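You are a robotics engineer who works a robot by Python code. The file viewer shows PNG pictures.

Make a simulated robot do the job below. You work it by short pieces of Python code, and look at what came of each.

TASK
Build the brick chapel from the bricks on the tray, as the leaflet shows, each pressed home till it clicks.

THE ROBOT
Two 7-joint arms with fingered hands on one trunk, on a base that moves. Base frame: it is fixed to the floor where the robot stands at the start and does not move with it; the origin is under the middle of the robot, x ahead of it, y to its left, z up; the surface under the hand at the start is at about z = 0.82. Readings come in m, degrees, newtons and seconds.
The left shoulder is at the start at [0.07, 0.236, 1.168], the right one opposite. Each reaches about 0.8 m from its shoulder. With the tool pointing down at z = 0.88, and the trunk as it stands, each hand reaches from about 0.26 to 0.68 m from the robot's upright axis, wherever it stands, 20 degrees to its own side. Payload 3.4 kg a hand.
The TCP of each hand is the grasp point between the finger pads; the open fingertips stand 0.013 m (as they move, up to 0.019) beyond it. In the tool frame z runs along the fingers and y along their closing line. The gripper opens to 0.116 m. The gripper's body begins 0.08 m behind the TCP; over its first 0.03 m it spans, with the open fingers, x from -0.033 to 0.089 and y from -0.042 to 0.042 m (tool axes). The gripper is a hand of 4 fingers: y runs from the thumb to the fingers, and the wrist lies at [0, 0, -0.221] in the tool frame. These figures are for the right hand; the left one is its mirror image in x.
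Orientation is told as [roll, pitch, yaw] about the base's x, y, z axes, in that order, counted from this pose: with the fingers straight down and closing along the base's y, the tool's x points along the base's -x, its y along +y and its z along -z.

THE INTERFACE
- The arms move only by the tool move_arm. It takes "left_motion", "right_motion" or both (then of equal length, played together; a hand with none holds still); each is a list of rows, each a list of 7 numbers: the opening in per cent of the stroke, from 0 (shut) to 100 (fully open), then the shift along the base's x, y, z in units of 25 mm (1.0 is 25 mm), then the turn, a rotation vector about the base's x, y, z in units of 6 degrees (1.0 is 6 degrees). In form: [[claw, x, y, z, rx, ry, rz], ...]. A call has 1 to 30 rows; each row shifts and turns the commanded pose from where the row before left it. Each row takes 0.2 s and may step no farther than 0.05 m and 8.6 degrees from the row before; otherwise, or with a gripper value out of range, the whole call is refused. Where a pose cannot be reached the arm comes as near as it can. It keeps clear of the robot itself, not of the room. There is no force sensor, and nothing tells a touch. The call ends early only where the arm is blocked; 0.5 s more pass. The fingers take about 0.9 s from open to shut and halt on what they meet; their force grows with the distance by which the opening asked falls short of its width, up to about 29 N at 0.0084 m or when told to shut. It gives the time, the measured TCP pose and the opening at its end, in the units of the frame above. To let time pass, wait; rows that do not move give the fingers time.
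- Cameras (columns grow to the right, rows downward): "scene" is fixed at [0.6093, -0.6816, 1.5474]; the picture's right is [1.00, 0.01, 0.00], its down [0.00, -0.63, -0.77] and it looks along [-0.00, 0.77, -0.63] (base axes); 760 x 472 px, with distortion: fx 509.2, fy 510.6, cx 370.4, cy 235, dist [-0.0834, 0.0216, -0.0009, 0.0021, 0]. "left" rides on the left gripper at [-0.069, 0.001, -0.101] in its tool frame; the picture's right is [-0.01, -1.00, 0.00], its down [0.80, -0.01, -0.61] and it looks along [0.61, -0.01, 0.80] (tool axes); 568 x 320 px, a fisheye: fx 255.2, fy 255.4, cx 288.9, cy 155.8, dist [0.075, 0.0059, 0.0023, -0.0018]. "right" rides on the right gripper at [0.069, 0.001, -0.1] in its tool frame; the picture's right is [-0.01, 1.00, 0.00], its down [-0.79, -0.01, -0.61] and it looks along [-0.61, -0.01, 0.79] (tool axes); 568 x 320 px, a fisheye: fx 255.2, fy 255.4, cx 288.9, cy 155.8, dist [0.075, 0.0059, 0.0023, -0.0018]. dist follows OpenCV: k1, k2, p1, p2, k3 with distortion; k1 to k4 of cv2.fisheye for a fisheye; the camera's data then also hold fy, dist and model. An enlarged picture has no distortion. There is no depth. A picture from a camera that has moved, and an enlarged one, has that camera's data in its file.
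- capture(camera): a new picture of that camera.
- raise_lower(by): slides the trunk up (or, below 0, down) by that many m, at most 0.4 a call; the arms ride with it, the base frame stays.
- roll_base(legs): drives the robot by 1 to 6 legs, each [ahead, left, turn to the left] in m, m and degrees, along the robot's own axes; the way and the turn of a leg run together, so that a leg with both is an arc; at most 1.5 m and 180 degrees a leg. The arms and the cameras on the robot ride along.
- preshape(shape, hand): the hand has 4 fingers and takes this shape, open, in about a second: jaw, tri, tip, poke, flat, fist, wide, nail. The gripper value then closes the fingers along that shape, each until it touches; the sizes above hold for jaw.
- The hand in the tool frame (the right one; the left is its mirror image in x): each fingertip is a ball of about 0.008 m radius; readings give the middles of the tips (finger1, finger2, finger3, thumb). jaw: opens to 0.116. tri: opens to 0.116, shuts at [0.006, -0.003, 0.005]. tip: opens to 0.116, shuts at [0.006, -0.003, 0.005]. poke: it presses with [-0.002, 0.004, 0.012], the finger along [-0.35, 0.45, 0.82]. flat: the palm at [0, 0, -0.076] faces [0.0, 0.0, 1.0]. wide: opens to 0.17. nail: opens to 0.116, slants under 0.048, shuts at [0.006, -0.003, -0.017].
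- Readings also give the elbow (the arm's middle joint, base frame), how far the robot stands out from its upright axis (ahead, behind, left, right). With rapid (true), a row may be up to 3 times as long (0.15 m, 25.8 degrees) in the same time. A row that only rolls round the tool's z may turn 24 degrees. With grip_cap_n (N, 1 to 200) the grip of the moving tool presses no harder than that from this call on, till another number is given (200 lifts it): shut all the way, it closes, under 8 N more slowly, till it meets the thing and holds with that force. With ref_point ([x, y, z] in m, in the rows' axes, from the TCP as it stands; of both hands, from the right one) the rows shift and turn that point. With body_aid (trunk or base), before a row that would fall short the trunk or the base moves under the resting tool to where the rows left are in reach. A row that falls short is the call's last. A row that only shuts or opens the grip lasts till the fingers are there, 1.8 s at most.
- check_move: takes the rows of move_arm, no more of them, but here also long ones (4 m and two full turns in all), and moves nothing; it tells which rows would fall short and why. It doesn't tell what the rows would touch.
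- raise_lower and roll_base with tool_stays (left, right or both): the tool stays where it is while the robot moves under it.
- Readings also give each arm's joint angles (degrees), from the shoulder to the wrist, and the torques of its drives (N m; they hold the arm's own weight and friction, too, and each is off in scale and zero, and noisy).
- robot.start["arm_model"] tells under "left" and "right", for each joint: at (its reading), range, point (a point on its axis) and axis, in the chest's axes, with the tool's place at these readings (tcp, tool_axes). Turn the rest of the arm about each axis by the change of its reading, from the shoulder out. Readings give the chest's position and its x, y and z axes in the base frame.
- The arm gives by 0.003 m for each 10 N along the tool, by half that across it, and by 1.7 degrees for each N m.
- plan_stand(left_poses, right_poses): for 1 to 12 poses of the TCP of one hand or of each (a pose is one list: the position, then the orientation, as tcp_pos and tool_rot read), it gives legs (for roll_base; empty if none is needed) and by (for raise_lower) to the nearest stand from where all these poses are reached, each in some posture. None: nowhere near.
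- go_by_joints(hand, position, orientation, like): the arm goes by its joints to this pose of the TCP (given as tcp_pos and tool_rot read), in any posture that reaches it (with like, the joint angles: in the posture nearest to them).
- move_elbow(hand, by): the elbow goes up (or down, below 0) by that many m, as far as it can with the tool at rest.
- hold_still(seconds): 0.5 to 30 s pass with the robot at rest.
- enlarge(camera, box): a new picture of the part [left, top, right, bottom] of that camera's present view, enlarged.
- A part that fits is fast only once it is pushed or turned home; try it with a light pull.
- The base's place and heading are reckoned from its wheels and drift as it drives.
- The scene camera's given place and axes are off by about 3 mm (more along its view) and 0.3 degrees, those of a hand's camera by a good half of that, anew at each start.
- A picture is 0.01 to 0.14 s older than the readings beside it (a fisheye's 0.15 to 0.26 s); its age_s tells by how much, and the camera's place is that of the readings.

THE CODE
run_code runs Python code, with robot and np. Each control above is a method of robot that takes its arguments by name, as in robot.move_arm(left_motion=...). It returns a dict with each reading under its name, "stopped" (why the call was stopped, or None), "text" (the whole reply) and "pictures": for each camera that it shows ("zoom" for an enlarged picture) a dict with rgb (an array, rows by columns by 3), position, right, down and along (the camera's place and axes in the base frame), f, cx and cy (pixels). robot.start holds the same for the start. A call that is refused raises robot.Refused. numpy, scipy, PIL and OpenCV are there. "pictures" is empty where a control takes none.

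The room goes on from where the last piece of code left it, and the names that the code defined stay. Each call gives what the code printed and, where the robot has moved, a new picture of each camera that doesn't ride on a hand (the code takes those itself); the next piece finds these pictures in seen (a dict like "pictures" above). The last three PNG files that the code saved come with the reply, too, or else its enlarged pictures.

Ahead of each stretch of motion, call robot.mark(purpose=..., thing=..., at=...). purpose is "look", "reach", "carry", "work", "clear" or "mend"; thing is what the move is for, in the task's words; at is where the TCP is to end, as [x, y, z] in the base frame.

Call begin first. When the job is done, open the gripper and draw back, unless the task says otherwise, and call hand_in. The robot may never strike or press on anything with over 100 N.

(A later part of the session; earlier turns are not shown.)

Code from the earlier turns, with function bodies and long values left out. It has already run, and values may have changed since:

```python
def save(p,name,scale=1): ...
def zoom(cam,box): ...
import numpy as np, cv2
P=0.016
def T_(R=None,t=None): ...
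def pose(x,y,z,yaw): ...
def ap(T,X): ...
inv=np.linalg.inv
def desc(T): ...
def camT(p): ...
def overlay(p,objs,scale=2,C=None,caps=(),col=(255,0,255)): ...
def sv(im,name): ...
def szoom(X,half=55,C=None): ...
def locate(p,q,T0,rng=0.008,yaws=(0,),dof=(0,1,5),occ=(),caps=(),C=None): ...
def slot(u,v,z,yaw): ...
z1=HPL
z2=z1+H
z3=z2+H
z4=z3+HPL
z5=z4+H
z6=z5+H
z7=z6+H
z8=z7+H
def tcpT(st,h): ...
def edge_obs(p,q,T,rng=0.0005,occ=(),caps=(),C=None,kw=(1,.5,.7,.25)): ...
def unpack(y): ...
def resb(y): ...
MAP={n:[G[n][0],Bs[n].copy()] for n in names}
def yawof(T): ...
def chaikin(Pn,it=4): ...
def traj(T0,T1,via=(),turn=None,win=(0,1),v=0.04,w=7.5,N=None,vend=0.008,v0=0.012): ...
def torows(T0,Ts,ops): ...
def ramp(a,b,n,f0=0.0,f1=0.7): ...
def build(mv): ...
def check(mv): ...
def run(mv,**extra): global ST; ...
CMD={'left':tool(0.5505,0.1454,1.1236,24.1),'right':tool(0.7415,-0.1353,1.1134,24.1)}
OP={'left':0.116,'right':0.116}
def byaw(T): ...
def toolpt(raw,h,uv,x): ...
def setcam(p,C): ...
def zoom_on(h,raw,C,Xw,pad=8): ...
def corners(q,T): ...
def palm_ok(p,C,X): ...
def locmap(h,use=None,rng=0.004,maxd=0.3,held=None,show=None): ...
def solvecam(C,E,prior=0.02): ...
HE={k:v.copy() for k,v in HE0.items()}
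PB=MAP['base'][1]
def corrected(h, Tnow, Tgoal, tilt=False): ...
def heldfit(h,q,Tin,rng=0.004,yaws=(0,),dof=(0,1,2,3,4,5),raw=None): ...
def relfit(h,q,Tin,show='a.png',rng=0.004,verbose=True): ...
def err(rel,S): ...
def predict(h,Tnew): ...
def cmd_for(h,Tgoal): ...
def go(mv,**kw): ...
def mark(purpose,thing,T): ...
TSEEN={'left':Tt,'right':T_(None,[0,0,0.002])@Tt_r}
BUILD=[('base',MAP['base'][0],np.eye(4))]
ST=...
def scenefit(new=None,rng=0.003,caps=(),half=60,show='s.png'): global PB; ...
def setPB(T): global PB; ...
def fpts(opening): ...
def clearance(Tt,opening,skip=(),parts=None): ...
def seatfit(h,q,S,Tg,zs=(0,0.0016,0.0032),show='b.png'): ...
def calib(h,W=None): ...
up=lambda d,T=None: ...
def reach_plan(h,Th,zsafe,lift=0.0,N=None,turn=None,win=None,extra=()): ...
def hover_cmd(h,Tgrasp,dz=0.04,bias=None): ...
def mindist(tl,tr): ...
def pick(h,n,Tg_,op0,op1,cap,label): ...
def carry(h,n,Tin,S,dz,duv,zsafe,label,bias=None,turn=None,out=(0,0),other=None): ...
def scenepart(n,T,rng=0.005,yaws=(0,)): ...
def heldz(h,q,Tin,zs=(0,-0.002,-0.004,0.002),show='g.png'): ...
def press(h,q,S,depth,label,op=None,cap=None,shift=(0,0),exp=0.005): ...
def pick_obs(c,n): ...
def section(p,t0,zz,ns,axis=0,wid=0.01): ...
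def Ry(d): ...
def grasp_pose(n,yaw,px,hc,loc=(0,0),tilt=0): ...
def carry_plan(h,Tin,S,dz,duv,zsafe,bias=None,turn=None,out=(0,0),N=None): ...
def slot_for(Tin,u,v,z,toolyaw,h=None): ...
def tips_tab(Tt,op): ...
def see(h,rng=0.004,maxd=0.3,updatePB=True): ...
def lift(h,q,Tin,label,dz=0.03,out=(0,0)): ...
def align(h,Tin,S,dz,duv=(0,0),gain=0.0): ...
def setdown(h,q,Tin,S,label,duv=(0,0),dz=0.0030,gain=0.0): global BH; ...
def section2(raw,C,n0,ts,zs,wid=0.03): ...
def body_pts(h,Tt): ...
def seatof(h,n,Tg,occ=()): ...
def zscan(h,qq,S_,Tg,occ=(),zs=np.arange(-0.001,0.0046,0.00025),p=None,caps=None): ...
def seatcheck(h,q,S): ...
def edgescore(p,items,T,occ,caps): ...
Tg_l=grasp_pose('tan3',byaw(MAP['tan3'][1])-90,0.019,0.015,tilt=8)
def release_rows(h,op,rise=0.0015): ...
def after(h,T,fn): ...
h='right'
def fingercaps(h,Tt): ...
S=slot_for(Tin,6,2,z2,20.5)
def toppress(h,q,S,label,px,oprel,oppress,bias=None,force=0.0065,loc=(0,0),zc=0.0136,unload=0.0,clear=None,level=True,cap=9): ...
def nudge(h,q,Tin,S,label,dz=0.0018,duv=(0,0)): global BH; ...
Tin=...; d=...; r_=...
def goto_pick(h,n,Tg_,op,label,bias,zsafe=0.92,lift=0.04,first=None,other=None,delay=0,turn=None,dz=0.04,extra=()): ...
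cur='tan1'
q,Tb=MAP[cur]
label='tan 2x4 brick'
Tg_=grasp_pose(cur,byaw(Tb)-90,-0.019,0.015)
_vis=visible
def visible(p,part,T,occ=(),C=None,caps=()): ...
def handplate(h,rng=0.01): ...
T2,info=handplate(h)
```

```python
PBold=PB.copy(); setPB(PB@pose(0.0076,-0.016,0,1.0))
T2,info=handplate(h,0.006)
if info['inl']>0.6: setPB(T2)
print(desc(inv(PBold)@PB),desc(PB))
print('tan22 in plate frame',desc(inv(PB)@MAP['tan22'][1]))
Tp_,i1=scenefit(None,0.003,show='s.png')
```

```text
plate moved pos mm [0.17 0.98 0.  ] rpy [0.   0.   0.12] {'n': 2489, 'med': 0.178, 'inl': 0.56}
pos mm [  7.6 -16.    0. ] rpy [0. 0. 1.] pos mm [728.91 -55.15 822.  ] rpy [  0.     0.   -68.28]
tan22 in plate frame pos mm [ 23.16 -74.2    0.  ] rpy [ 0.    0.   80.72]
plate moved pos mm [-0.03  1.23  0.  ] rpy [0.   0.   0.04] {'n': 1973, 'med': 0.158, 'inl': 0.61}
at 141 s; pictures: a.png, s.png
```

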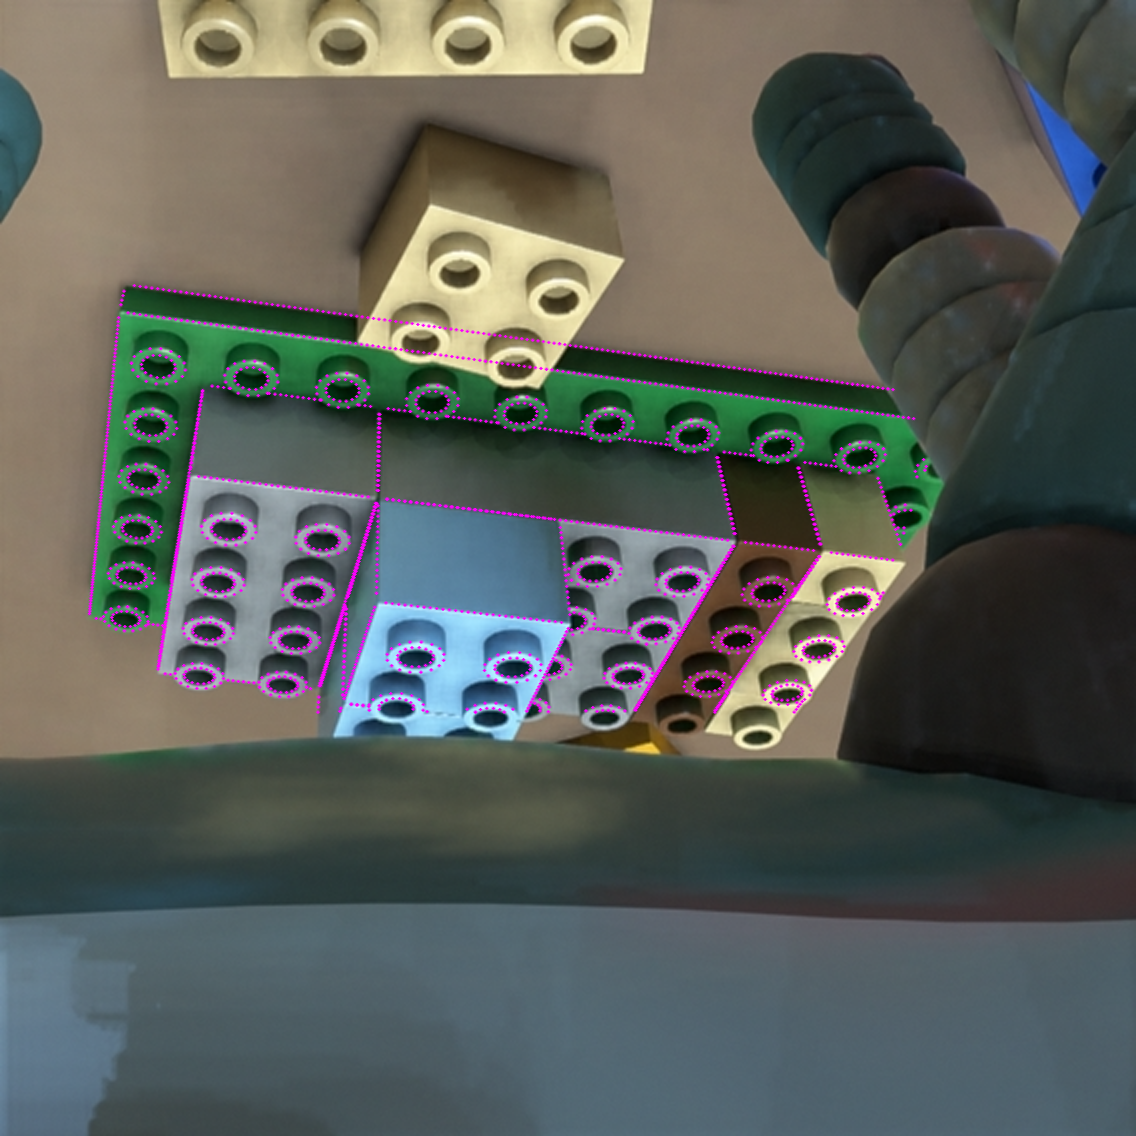

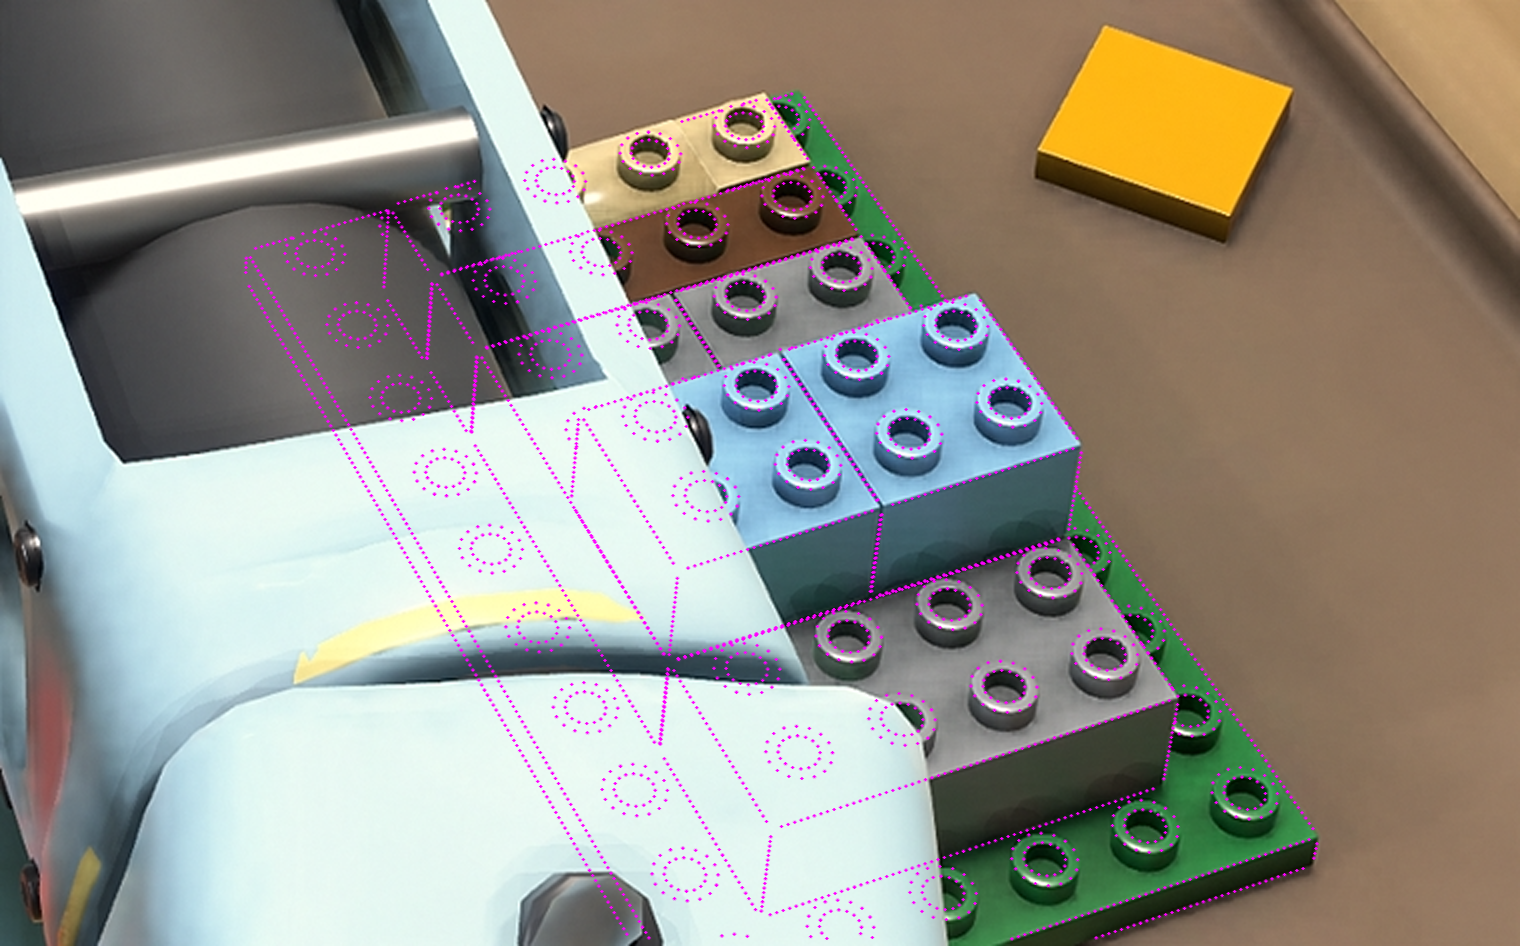

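```python
setPB(Tp_)
Tin,info=pick(h,cur,Tg_,0.076,0.044,6,label)
assert info['inl']>0.7
S=slot_for(Tin,8,3,z2,111.5); print(desc(S))
Tg,Tin,rel=carry(h,cur,Tin,S,0.010,(0.004,0),0.93,label,bias=(-0.0013,-0.0015,0))
```

```text
right t=147.0 rows 5 read-cmd mm [-1.9  0.3  0.1] deg [-0.1  0.   0.1] open 0.0484 q [74.8, 50.2, -96.3, 126.8, -108.8, 81.8, 158.7]
[[0.0194, 0.0261, 0.0035], [-0.0196, 0.0374, 0.0055], [-0.0185, -0.0381, 0.005], [0.0187, -0.029, 0.004]] [10.54, 1.06, 6.01, 1.23, -0.04, 0.07, -0.04]
in hand pos mm [ 17.85  -1.   -18.06] rpy [-4.000e-01 -6.000e-02  8.992e+01] {'n': 478, 'med': 0.085, 'inl': 0.92}
pos mm [48.   0.  25.6] rpy [  0.   0. -90.]
right t=150.7 rows 16 read-cmd mm [-2.3  0.5  1.6] deg [-0.2 -0.1 -0. ] open 0.0482 q [82.3, 40.7, -92.0, 95.0, -96.8, 83.6, 57.1]
build {'n': 1737, 'med': 0.076, 'inl': 0.81} tcp-cmd mm [-1.88 -1.6   0.72] rot [-0.3   0.16 -0.19]
held {'n': 474, 'med': 0.056, 'inl': 0.97} in hand pos mm [ 17.88  -1.02 -18.14] rpy [-9.e-02  5.e-02  9.e+01]
off slot (u,v,z) mm [ 3.92 -0.57 10.57] rot deg [-0.21 -0.13 -0.11]
[14.08, 1.16, 7.15, -0.04, -0.2, -0.03, 0.0] [[0.0194, 0.0261, 0.0035], [-0.0196, 0.0374, 0.0055], [-0.0194, -0.0369, 0.005], [0.0187, -0.029, 0.004]]
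at 151 s; pictures: scene, g.png, a.png
```

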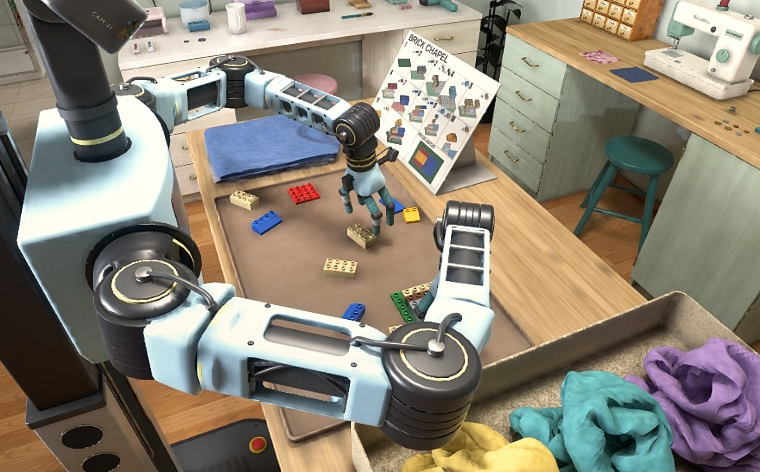

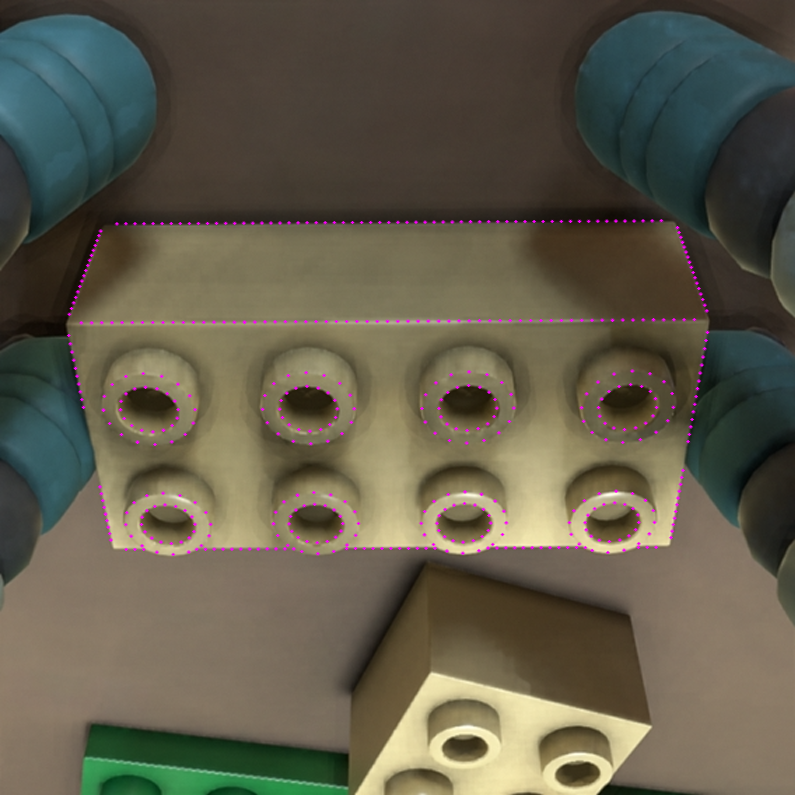

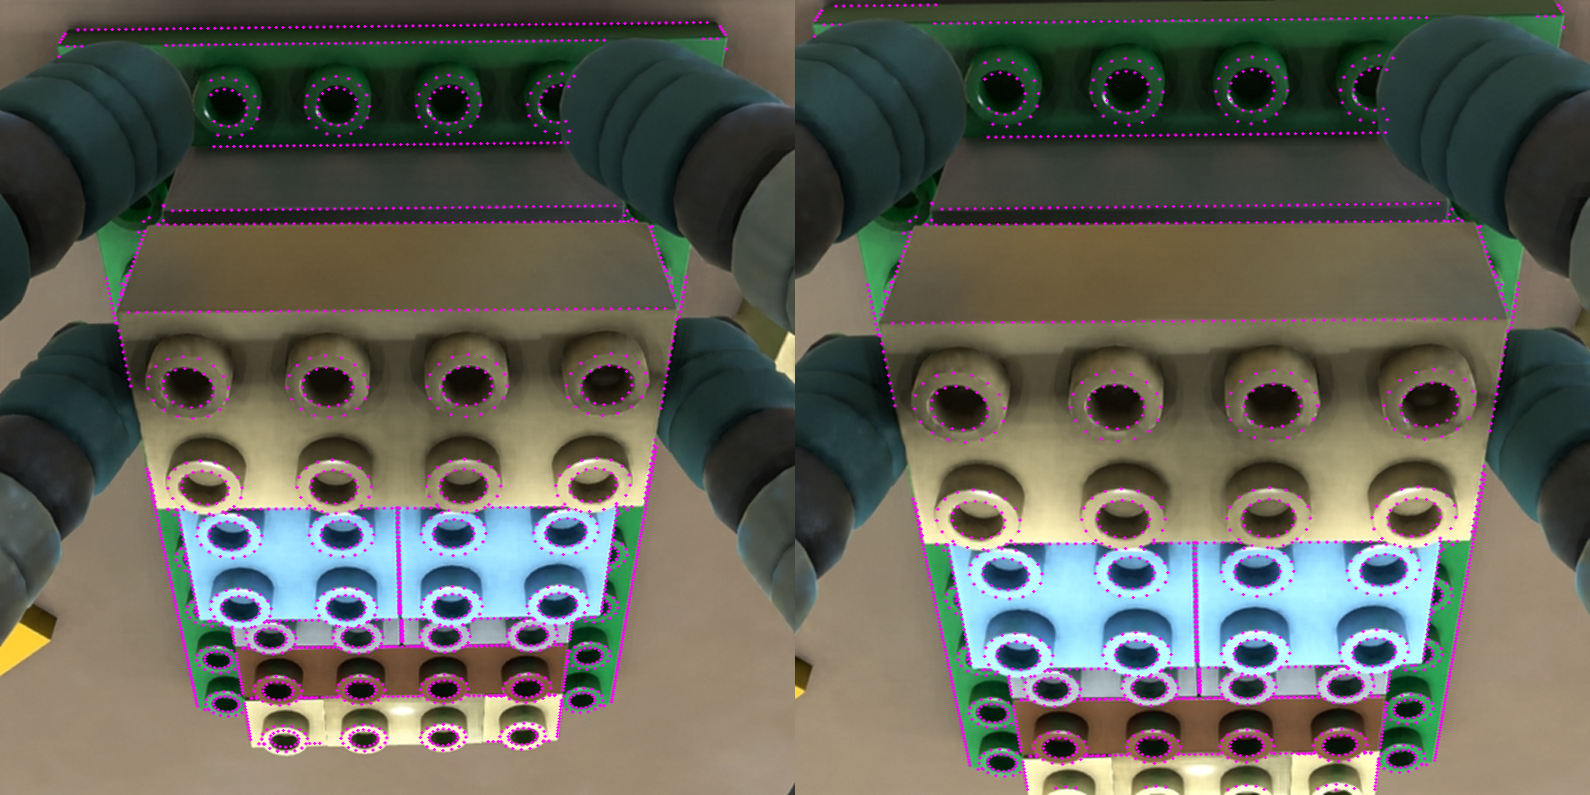

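```python
def place(h,q,Tin,S,label,duv,px,oprel,oppress,force,gain=0.0,**kw):
    Tg,Tin,rel,d,r_=setdown(h,q,Tin,S,label,duv,dz=0.0020,gain=gain)
    if np.hypot(d[0],d[1])>0.8 or abs(r_[2])>1.2:
        print('NOT CENTRED'); return Tg,Tin,None
    Tg,T,zz,_=toppress(h,q,S,label,px,oprel,oppress,force=force,**kw)
    return Tg,T,zz
Tg,Tin,zz=place(h,q,Tin,S,label,(0.0002,0),-0.019,0.076,0.016,0.0065)
```

```text
right t=151.6 rows 3 read-cmd mm [-1.1  0.2  3.4] deg [ 0.  -0.3 -0.3] open 0.0482 q [81.7, 39.8, -92.2, 94.0, -97.3, 82.8, 57.1]
build {'n': 1765, 'med': 0.079, 'inl': 0.82} tcp-cmd mm [-0.75 -1.98  2.24] rot [-0.23  0.04 -0.44]
held {'n': 481, 'med': 0.052, 'inl': 0.94} in hand pos mm [ 17.76  -0.9  -17.6 ] rpy [-2.600e-01  7.000e-02  8.998e+01]
off slot (u,v,z) mm [1.1  0.88 4.06] rot deg [-0.05  0.06 -0.27]
[11.65, 1.02, 5.74, -0.26, -0.07, -0.08, -0.05] [[0.0194, 0.0261, 0.0035], [-0.0196, 0.0374, 0.0055], [-0.0194, -0.0369, 0.005], [0.0187, -0.029, 0.004]]
NOT CENTRED
at 152 s; pictures: scene, a.png
```

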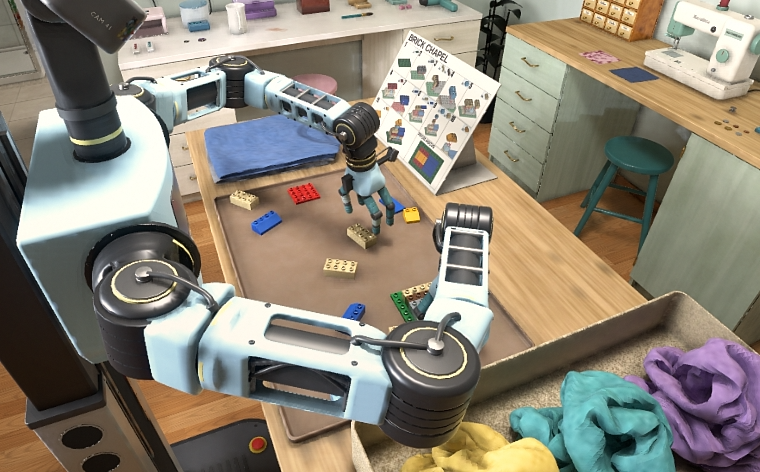

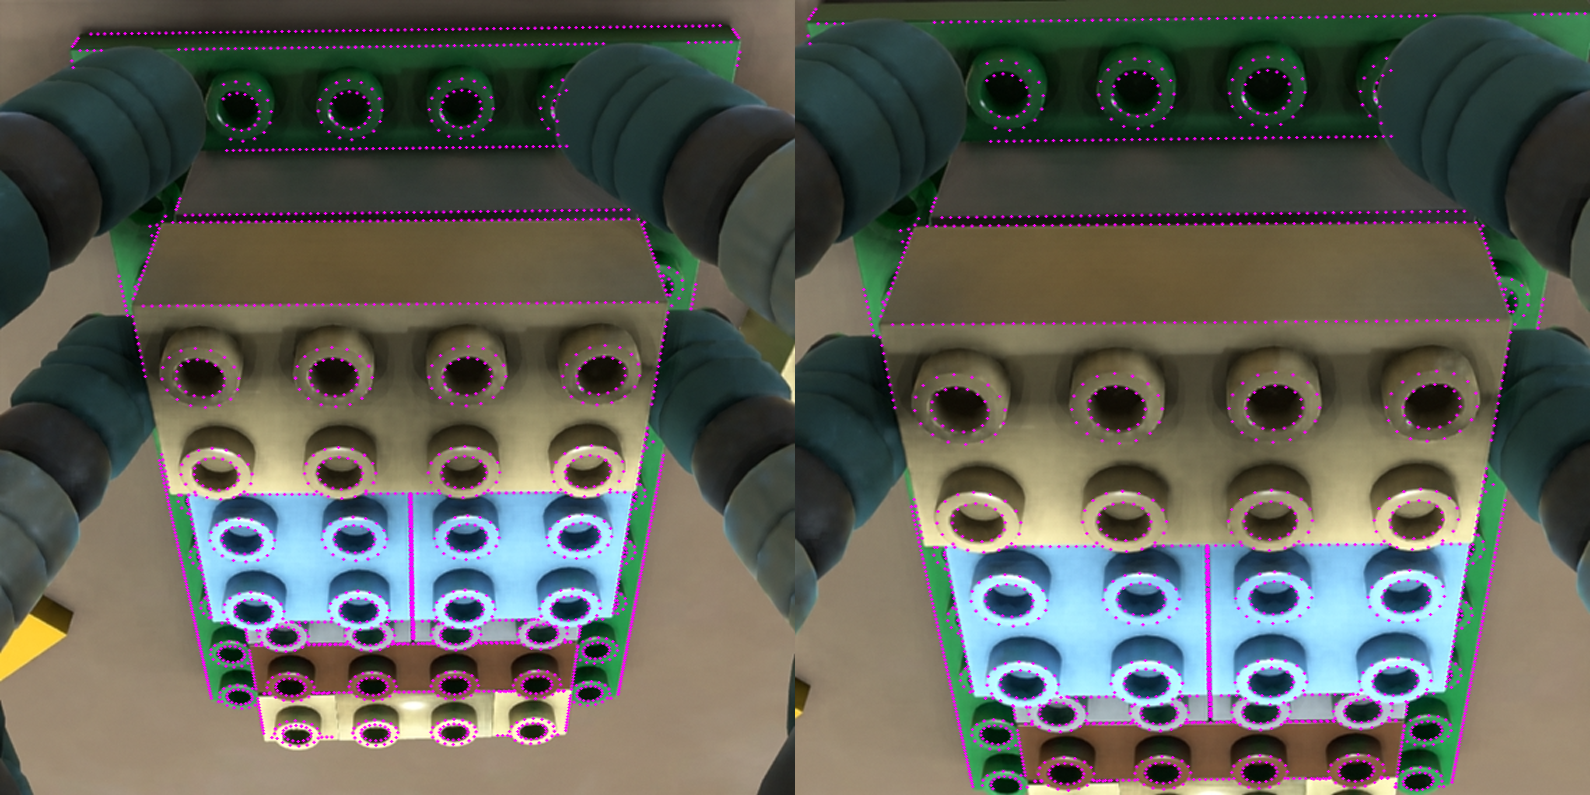

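```python
def nudge(h,q,Tin,S,label,duv=(0,0),rise=0.0015,drop=0.0005,k=0.85):
    global BH
    Tc=align(h,Tin,S,0.002,duv); a=CMD[h][:3,3]
    xy=a[:2]+k*(Tc[:2,3]-a[:2])
    Tm=T_(Tc[:3,:3],np.r_[xy,a[2]+rise]); Te=T_(Tc[:3,:3],np.r_[xy,a[2]-drop])
    mark('carry',label,Te); go({h:([Tm,Te],OP[h])})
    Tg,Tin,rel,_=relfit(h,q,Tin,rng=0.002,dzs=(0,0.0015,-0.0015)); d,r_=err(rel,S); print(ST[h+'_joint torques'])
    BH[:2]=(TSEEN[h][:3,3]-CMD[h][:3,3])[:2]
    return Tg,Tin,rel,d,r_
Tg,Tin,rel,d,r_=nudge(h,q,Tin,S,label)
if np.hypot(d[0],d[1])<0.7 and d[2]<3.8:
    Tg,Tin,zz,_=toppress(h,q,S,label,-0.019,0.076,0.016,force=0.0065,unload=0.001)
```

```text
right t=152.4 rows 2 read-cmd mm [0.4 1.2 2.4] deg [ 0.2 -0.1 -0.1] open 0.0482 q [81.6, 39.8, -92.2, 94.0, -97.3, 82.6, 56.6]
build {'n': 1924, 'med': 0.09, 'inl': 0.85} tcp-cmd mm [-0.1  -1.96  2.17] rot [ 0.09  0.05 -0.25]
held {'n': 476, 'med': 0.045, 'inl': 0.97} in hand pos mm [ 17.44  -1.04 -17.14] rpy [ 0.82 -0.2  89.96]
off slot (u,v,z) mm [0.61 0.84 4.05] rot deg [-0.21 -0.72  0.16]
[11.33, -0.27, 5.49, -0.16, -0.1, -0.25, -0.12]
at 152 s; pictures: scene, a.png
```

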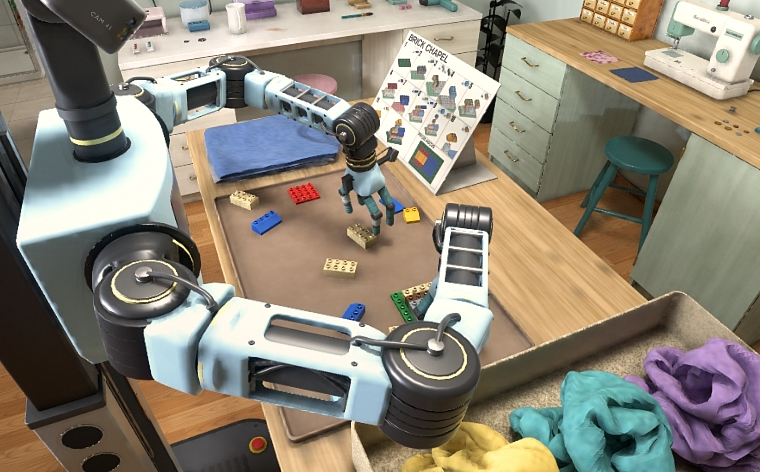

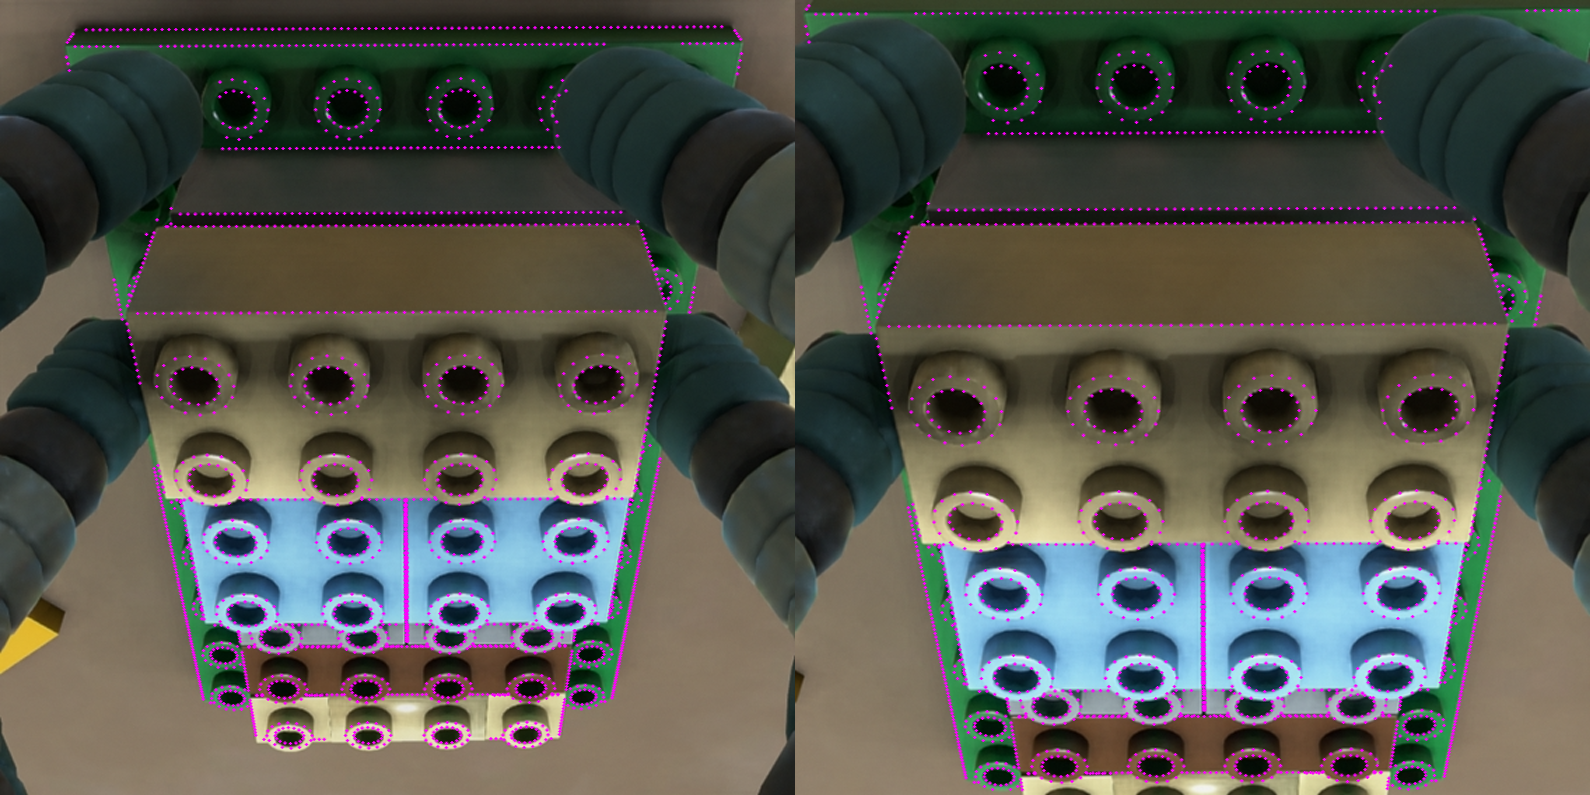

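```python
Tc=T_(None,PB[:3,:3]@np.array([-0.0002,-0.0004,0.0042]))@CMD[h]
mark('mend',label,Tc); go({h:([Tc],OP[h])}); TSEEN[h]=T_(None,[0,0,-0.0025])@TSEEN[h]
Tg,Tin,rel,_=relfit(h,q,Tin,rng=0.002,dzs=(0,0.0015,-0.0015),show=None); d,r_=err(rel,S); print(ST[h+'_joint torques'])
```

```text
right t=153.1 rows 1 read-cmd mm [-1.5 -0.3  0.4] deg [ 0.1 -0.3 -0. ] open 0.0484 q [81.8, 39.8, -92.1, 94.4, -97.2, 83.1, 57.0]
build {'n': 1808, 'med': 0.076, 'inl': 0.84} tcp-cmd mm [-0.65 -1.58 -1.17] rot [-0.11  0.1  -0.35]
held {'n': 473, 'med': 0.058, 'inl': 0.96} in hand pos mm [ 17.63  -0.94 -17.83] rpy [ 3.600e-01 -5.000e-02  8.979e+01]
off slot (u,v,z) mm [-0.28 -0.03  4.17] rot deg [-0.18 -0.42 -0.1 ]
[14.51, 0.52, 7.04, 0.29, 0.0, -0.01, -0.04]
at 153 s; pictures: scene, 671_zoom.png, 672_zoom.png, 673_zoom.png
```

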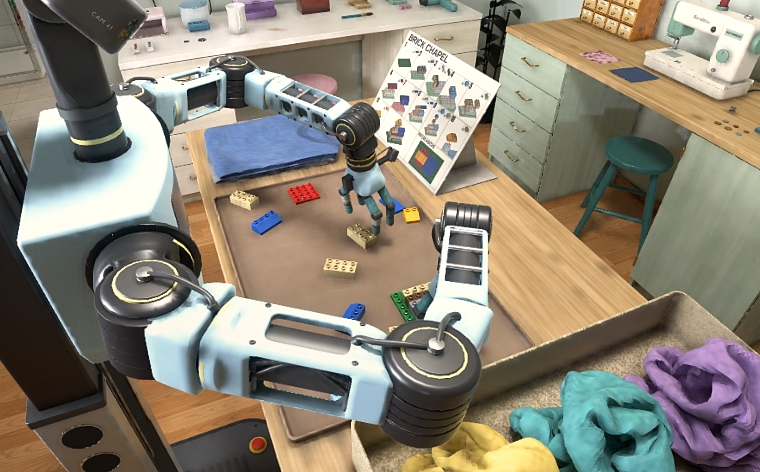

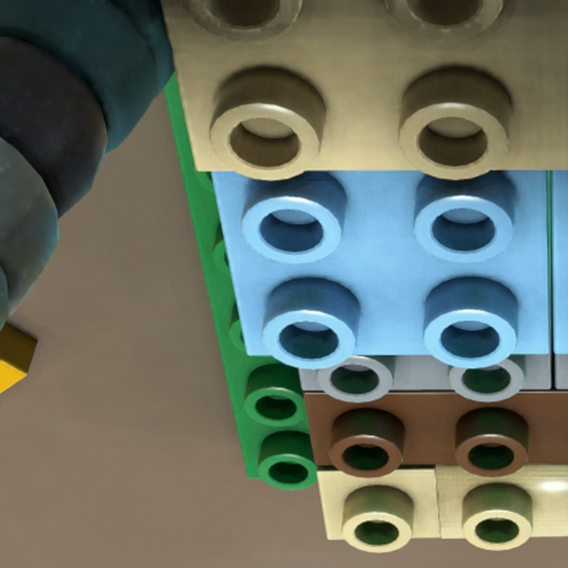

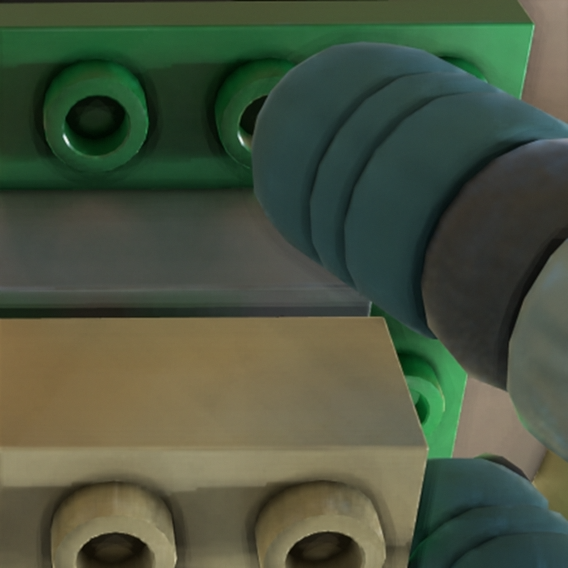

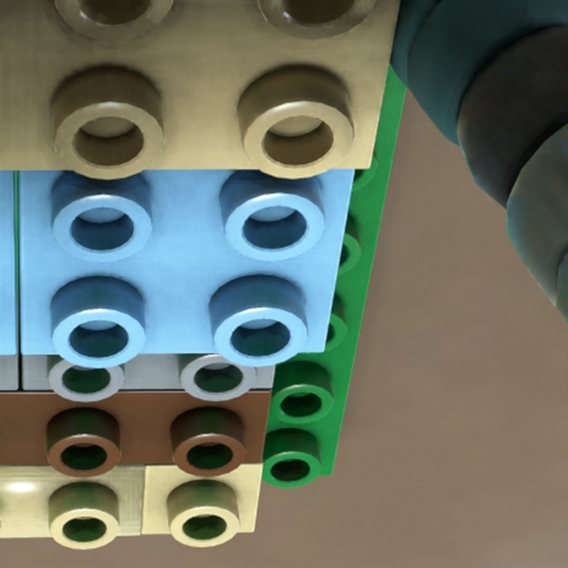

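```python
def lower(h,q,Tin,S,label,d,duv=(0,0),to=0.0012):
    global BH
    BH=TSEEN[h][:3,3]-CMD[h][:3,3]; BH[2]=max(BH[2],0.0003)
    sh=0.6*(np.array(duv)-np.array(d[:2])*1e-3)
    zb=(inv(PB)@TSEEN[h]@Tin)[2,3]-S[2,3]+ (BH[2]-(TSEEN[h][2,3]-CMD[h][2,3]))
    Tc=T_(None,PB[:3,:3]@np.array([sh[0],sh[1],to-zb]))@CMD[h]
    mark('carry',label,Tc); go({h:(traj(CMD[h],Tc,N=2,v=0.003,v0=0.003,vend=0.003),OP[h])})
    TSEEN[h]=T_(None,[0,0,0.0015])@TSEEN[h]
    Tg,Tin,rel,_=relfit(h,q,Tin,rng=0.002,dzs=(0,0.0015,-0.0015)); d,r_=err(rel,S); print(ST[h+'_joint torques'])
    BH[:2]=(TSEEN[h][:3,3]-CMD[h][:3,3])[:2]
    return Tg,Tin,rel,d,r_
def centre(h,q,Tin,S,label,duv=(0,0),gain=0.0,dz=0.0052):
    for k in range(3):
        Tc=align(h,Tin,S,dz,duv,gain if k==0 else 0)
        if k>0: Tc[:2,3]=CMD[h][:2,3]+0.8*(Tc[:2,3]-CMD[h][:2,3]); Tc[2,3]=CMD[h][2,3]
        mark('carry',label,Tc); go({h:(traj(CMD[h],Tc,N=2 if k==0 else 1,v=0.005),OP[h])})
        Tg,Tin,rel,_=relfit(h,q,Tin,rng=0.002,dzs=(0,0.0015)); d,r_=err(rel,S)
        if np.hypot(d[0]-duv[0]*1e3,d[1]-duv[1]*1e3)<0.6 and abs(r_[2])<0.7: break
    return Tg,Tin,rel,d,r_
def place(h,q,Tin,S,label,duv,px,oprel,oppress,force,gain=0.0,**kw):
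    Tg,Tin,rel,d,r_=centre(h,q,Tin,S,label,duv,gain)
    Tg,Tin,rel,d,r_=lower(h,q,Tin,S,label,d,duv)
    if np.hypot(d[0],d[1])>0.7 or abs(r_[2])>1.2 or d[2]>3.85:
        print('NOT IN THE STUDS'); return Tg,Tin,None
    Tg,T,zz,_=toppress(h,q,S,label,px,oprel,oppress,force=force,unload=0.001,**kw)
    return Tg,T,zz
Tg,Tin,rel,d,r_=lower(h,q,Tin,S,label,d)
if np.hypot(d[0],d[1])<0.7 and d[2]<3.85:
    Tg,Tin,zz,_=toppress(h,q,S,label,-0.019,0.076,0.016,force=0.0065,unload=0.001)
```

```text
right t=153.6 rows 2 read-cmd mm [-1.   0.5  2.1] deg [ 0.2 -0.3 -0.1] open 0.0481 q [81.5, 39.8, -92.2, 94.3, -97.4, 82.7, 56.9]
build {'n': 1748, 'med': 0.089, 'inl': 0.82} tcp-cmd mm [-0.69 -1.51  2.62] rot [-0.11  0.11 -0.3 ]
held {'n': 482, 'med': 0.054, 'inl': 0.96} in hand pos mm [ 17.48  -1.1  -17.79] rpy [ 0.97  0.13 89.82]
off slot (u,v,z) mm [-0.05  0.12  3.57] rot deg [-0.01 -1.03 -0.03]
[11.26, 0.49, 5.67, -0.02, -0.03, 0.13, -0.19]
right t=158.3 rows 12 read-cmd mm [-2.5  0.7  8.5] deg [ 0.6 -0.2 -0. ] open 0.0155 q [82.2, 40.4, -91.0, 94.6, -96.4, 83.8, 56.3]
build {'n': 1561, 'med': 0.092, 'inl': 0.83} tcp-cmd mm [-1.63 -1.6   7.63] rot [ 0.43  0.21 -0.25]
height scan: best -0.25 mm score at 0/1/2/3/4: [3.39 2.2  1.83 2.02 1.93] n 208
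in hand pos mm [ 18.45  -0.84 -34.03] rpy [4.70e-01 3.00e-02 8.98e+01]
[5.1, 0.99, 0.56, -0.79, -0.23, -0.02, -0.08] [[0.0189, 0.0147, 0.005], [-0.0193, 0.0117, 0.0041], [-0.0188, -0.0122, 0.0048], [0.0194, -0.016, 0.0042]]
at 158 s; pictures: scene, a.png, b.png
```

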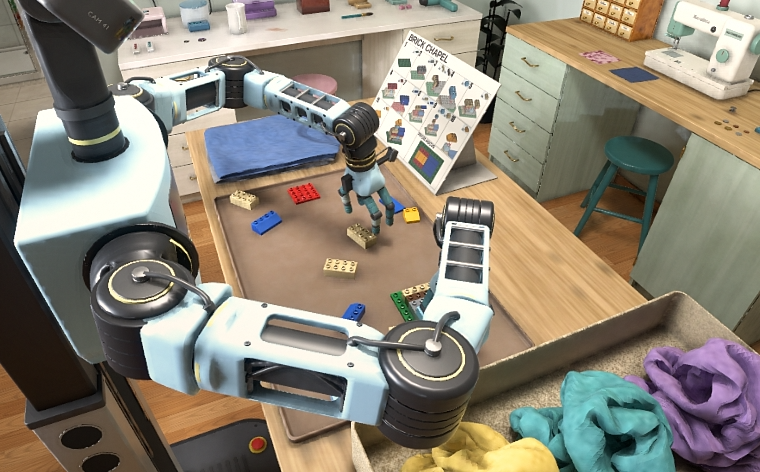

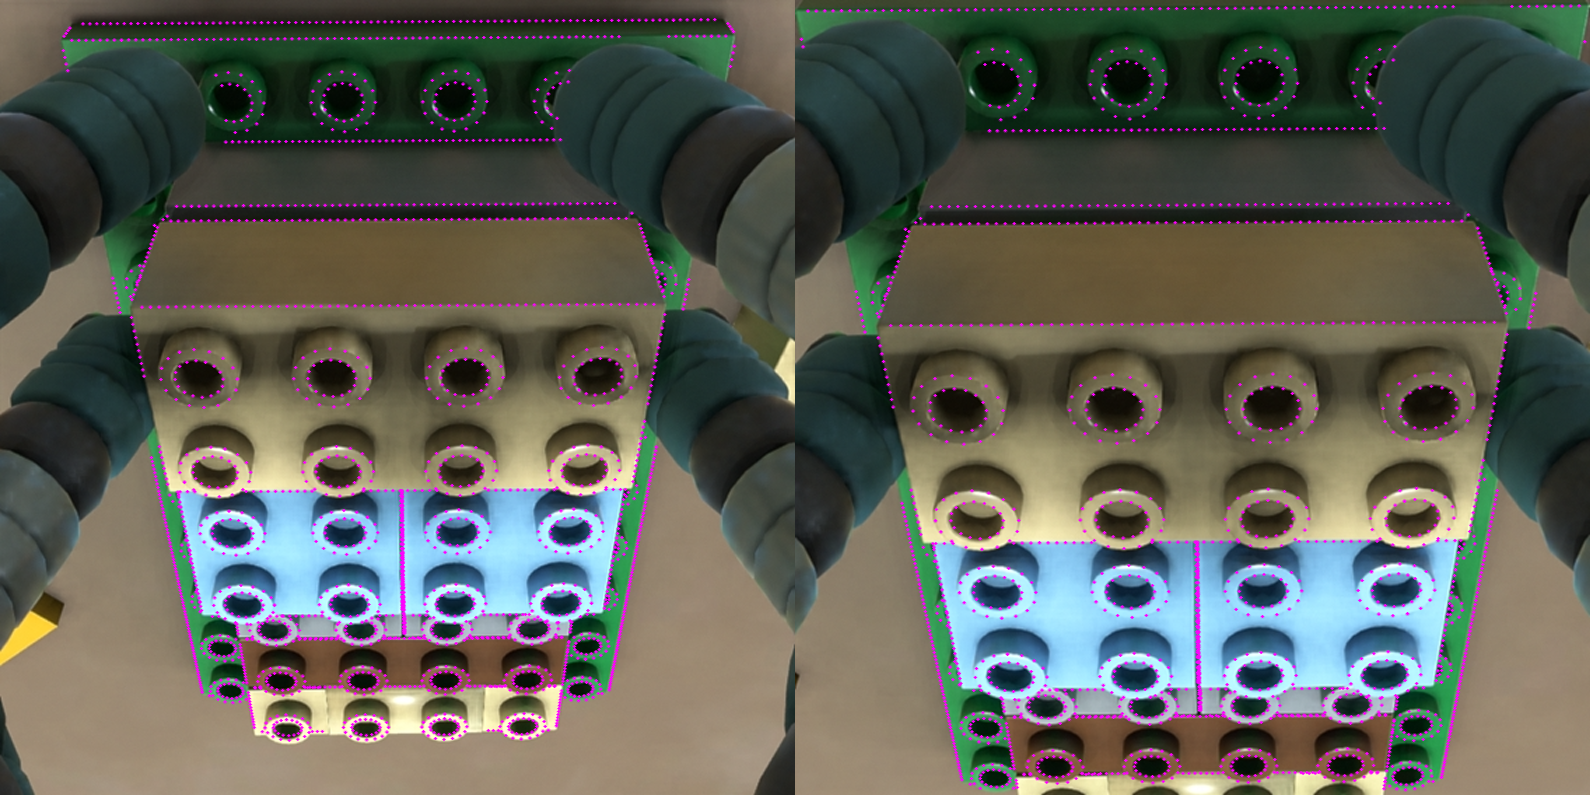

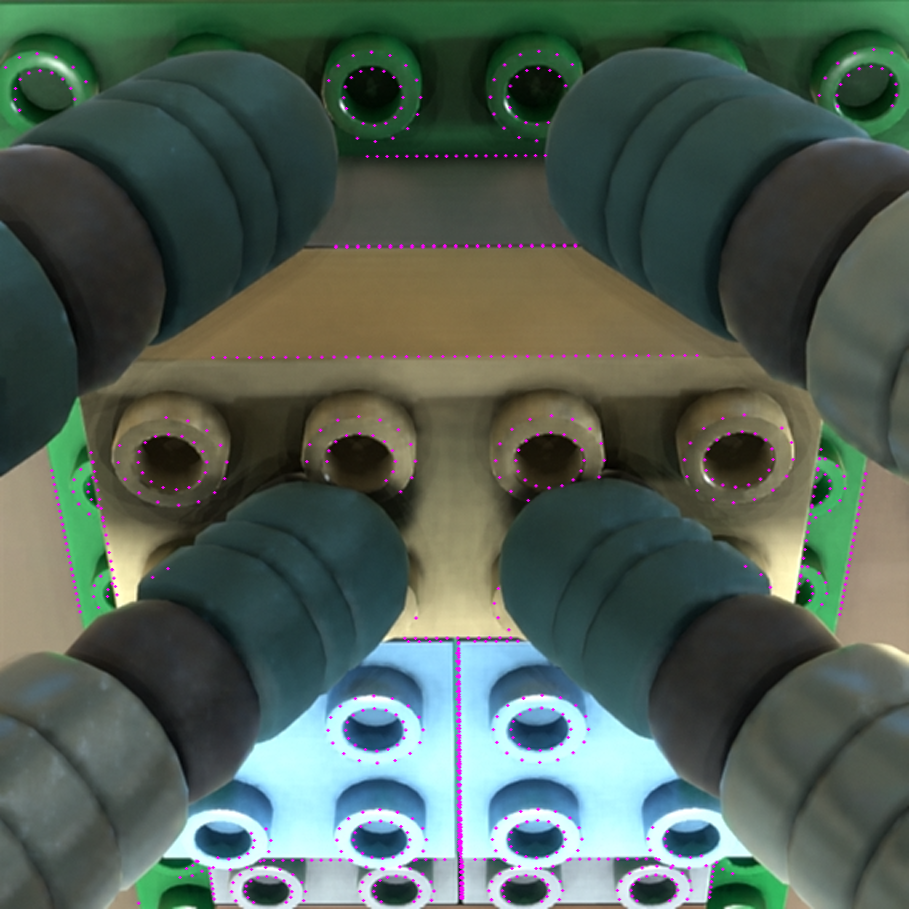

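```python
print(cur, h, [b[0] for b in BUILD])
if 'tan1' not in [b[0] for b in BUILD]:
    BUILD.append((cur,q,S)); setPB(PB)
import inspect
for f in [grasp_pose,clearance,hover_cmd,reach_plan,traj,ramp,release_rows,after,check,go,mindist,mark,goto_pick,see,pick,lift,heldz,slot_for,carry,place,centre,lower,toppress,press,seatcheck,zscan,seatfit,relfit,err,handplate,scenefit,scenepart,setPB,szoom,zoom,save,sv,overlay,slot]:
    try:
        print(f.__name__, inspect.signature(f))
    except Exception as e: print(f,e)
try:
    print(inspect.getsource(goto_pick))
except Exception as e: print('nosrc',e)
print(CMD,OP)
```

```text
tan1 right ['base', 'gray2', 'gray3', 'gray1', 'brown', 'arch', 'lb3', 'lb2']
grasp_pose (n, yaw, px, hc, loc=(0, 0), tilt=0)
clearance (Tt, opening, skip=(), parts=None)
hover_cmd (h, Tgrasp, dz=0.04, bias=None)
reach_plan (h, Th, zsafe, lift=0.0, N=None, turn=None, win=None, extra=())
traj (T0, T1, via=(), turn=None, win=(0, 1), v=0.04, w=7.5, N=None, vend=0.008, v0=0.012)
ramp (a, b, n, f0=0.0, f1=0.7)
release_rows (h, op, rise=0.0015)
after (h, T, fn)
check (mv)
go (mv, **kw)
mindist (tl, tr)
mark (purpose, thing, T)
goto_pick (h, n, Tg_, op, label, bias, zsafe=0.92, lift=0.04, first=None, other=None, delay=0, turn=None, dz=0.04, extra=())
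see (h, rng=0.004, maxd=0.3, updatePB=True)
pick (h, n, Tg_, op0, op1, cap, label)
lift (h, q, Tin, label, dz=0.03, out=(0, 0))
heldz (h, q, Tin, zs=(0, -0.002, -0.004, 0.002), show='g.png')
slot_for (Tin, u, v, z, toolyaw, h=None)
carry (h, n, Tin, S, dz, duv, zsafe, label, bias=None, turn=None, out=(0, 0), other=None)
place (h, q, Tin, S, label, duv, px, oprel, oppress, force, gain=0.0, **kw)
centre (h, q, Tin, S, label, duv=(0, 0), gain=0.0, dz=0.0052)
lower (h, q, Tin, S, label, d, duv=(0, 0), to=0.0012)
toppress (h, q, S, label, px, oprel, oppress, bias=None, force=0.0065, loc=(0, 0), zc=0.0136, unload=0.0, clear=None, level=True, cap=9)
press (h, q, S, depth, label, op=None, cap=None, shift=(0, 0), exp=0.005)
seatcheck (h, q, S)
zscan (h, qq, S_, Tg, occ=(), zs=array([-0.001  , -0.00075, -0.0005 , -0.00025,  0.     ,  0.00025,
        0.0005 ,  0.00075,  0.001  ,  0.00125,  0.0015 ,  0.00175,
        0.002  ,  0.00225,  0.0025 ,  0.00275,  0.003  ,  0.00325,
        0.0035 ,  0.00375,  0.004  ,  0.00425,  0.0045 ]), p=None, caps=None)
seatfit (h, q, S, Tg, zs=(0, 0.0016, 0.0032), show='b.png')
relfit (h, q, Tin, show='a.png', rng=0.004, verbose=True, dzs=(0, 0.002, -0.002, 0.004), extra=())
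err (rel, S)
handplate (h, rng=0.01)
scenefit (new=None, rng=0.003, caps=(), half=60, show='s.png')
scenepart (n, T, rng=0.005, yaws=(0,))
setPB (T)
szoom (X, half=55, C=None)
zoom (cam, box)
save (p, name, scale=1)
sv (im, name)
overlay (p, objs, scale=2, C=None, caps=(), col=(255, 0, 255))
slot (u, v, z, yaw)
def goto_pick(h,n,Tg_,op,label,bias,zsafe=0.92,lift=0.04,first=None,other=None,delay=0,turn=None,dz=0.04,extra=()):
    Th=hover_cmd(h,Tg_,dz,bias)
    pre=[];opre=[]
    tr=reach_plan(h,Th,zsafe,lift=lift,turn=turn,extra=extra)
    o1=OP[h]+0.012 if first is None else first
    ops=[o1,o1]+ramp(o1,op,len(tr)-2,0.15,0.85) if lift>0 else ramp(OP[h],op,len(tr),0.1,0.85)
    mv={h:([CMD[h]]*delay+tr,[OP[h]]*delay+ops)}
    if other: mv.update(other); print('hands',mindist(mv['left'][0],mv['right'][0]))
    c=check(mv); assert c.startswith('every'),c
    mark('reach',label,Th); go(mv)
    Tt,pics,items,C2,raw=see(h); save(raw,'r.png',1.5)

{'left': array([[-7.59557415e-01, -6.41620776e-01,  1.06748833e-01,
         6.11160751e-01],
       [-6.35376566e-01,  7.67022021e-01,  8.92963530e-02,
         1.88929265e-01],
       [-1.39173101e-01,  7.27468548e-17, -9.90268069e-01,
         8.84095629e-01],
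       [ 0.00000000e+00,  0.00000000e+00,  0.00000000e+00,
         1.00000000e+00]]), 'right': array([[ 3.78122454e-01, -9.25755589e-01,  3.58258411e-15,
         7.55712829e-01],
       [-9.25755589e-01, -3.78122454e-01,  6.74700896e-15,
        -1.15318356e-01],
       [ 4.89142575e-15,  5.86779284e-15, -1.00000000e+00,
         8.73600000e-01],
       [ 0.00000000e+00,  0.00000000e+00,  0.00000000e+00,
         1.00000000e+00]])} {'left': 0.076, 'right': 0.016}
at 158 s; pictures: none, as the robot has not moved
```

```python
p=robot.capture(camera='scene')['pictures']['scene']; save(p,'s.png',1.6)
h='left'; n='tan3'
Tt,pics,items,C2,raw=see(h); save(raw,'r.png',1.5)
print(desc(MAP[n][1]), desc(Tg_l), yawof(Tg_l))
print(clearance(Tg_l,0.076,skip=()))
print(z1,z2,z3,z4,z5,z6,z7,z8,P)
print({k:(round(v[0].a,4),round(v[0].b,4),round(v[0].h,4),len(v[0].studs)) for k,v in MAP.items()})
rr=robot.capture(camera='right')['pictures']['right']; save(rr,'a.png',1.5)
```

```text
seen ['tan2', 'tan3'] med px 0.30 tcp-cmd mm [ 1.4  -1.38  0.36] rot [-0.17  0.15 -0.19] 
pos mm [597.26 175.3  822.  ] rpy [  0.     0.   129.91] pos mm [611.16 186.93 844.6 ] rpy [-180.      8.   -140.09] 39.912783098403565
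[(np.float64(6.1), 'tan3'), (np.float64(58.1), 'tan2'), (np.float64(71.5), 'os1')]
0.0064 0.025599999999999998 0.04479999999999999 0.051199999999999996 0.07039999999999999 0.08959999999999999 0.10879999999999998 0.12799999999999997 0.016
{'base': (0.0799, 0.0479, 0.0064, 60), 'red1': (0.0319, 0.0319, 0.0064, 16), 'lb1': (0.0159, 0.0159, 0.0192, 4), 'tan22': (0.0159, 0.0159, 0.0192, 4), 'bs1': (0.0319, 0.0159, 0.0192, 4), 'otile': (0.0159, 0.0159, 0.0064, 0), 'tan2': (0.0319, 0.0159, 0.0192, 8), 'tan3': (0.0319, 0.0159, 0.0192, 8), 'btile': (0.0319, 0.0159, 0.0064, 0), 'os1': (0.0159, 0.0159, 0.0192, 2), 'os2': (0.0159, 0.0159, 0.0192, 2), 'red2': (0.0319, 0.0319, 0.0064, 16), 'bs2': (0.0319, 0.0159, 0.0192, 4), 'tan4': (0.0319, 0.0159, 0.0192, 8), 'gray2': (0.0319, 0.0159, 0.0192, 8), 'gray3': (0.0319, 0.0159, 0.0192, 8), 'gray1': (0.0319, 0.0159, 0.0192, 8), 'brown': (0.0319, 0.0079, 0.0192, 4), 'arch': (0.0319, 0.0079, 0.0192, 4), 'lb3': (0.0159, 0.0159, 0.0192, 4), 'lb2': (0.0159, 0.0159, 0.0192, 4), 'tan1': (0.0319, 0.0159, 0.0192, 8)}
at 158 s; pictures: s.png, r.png, a.png
```

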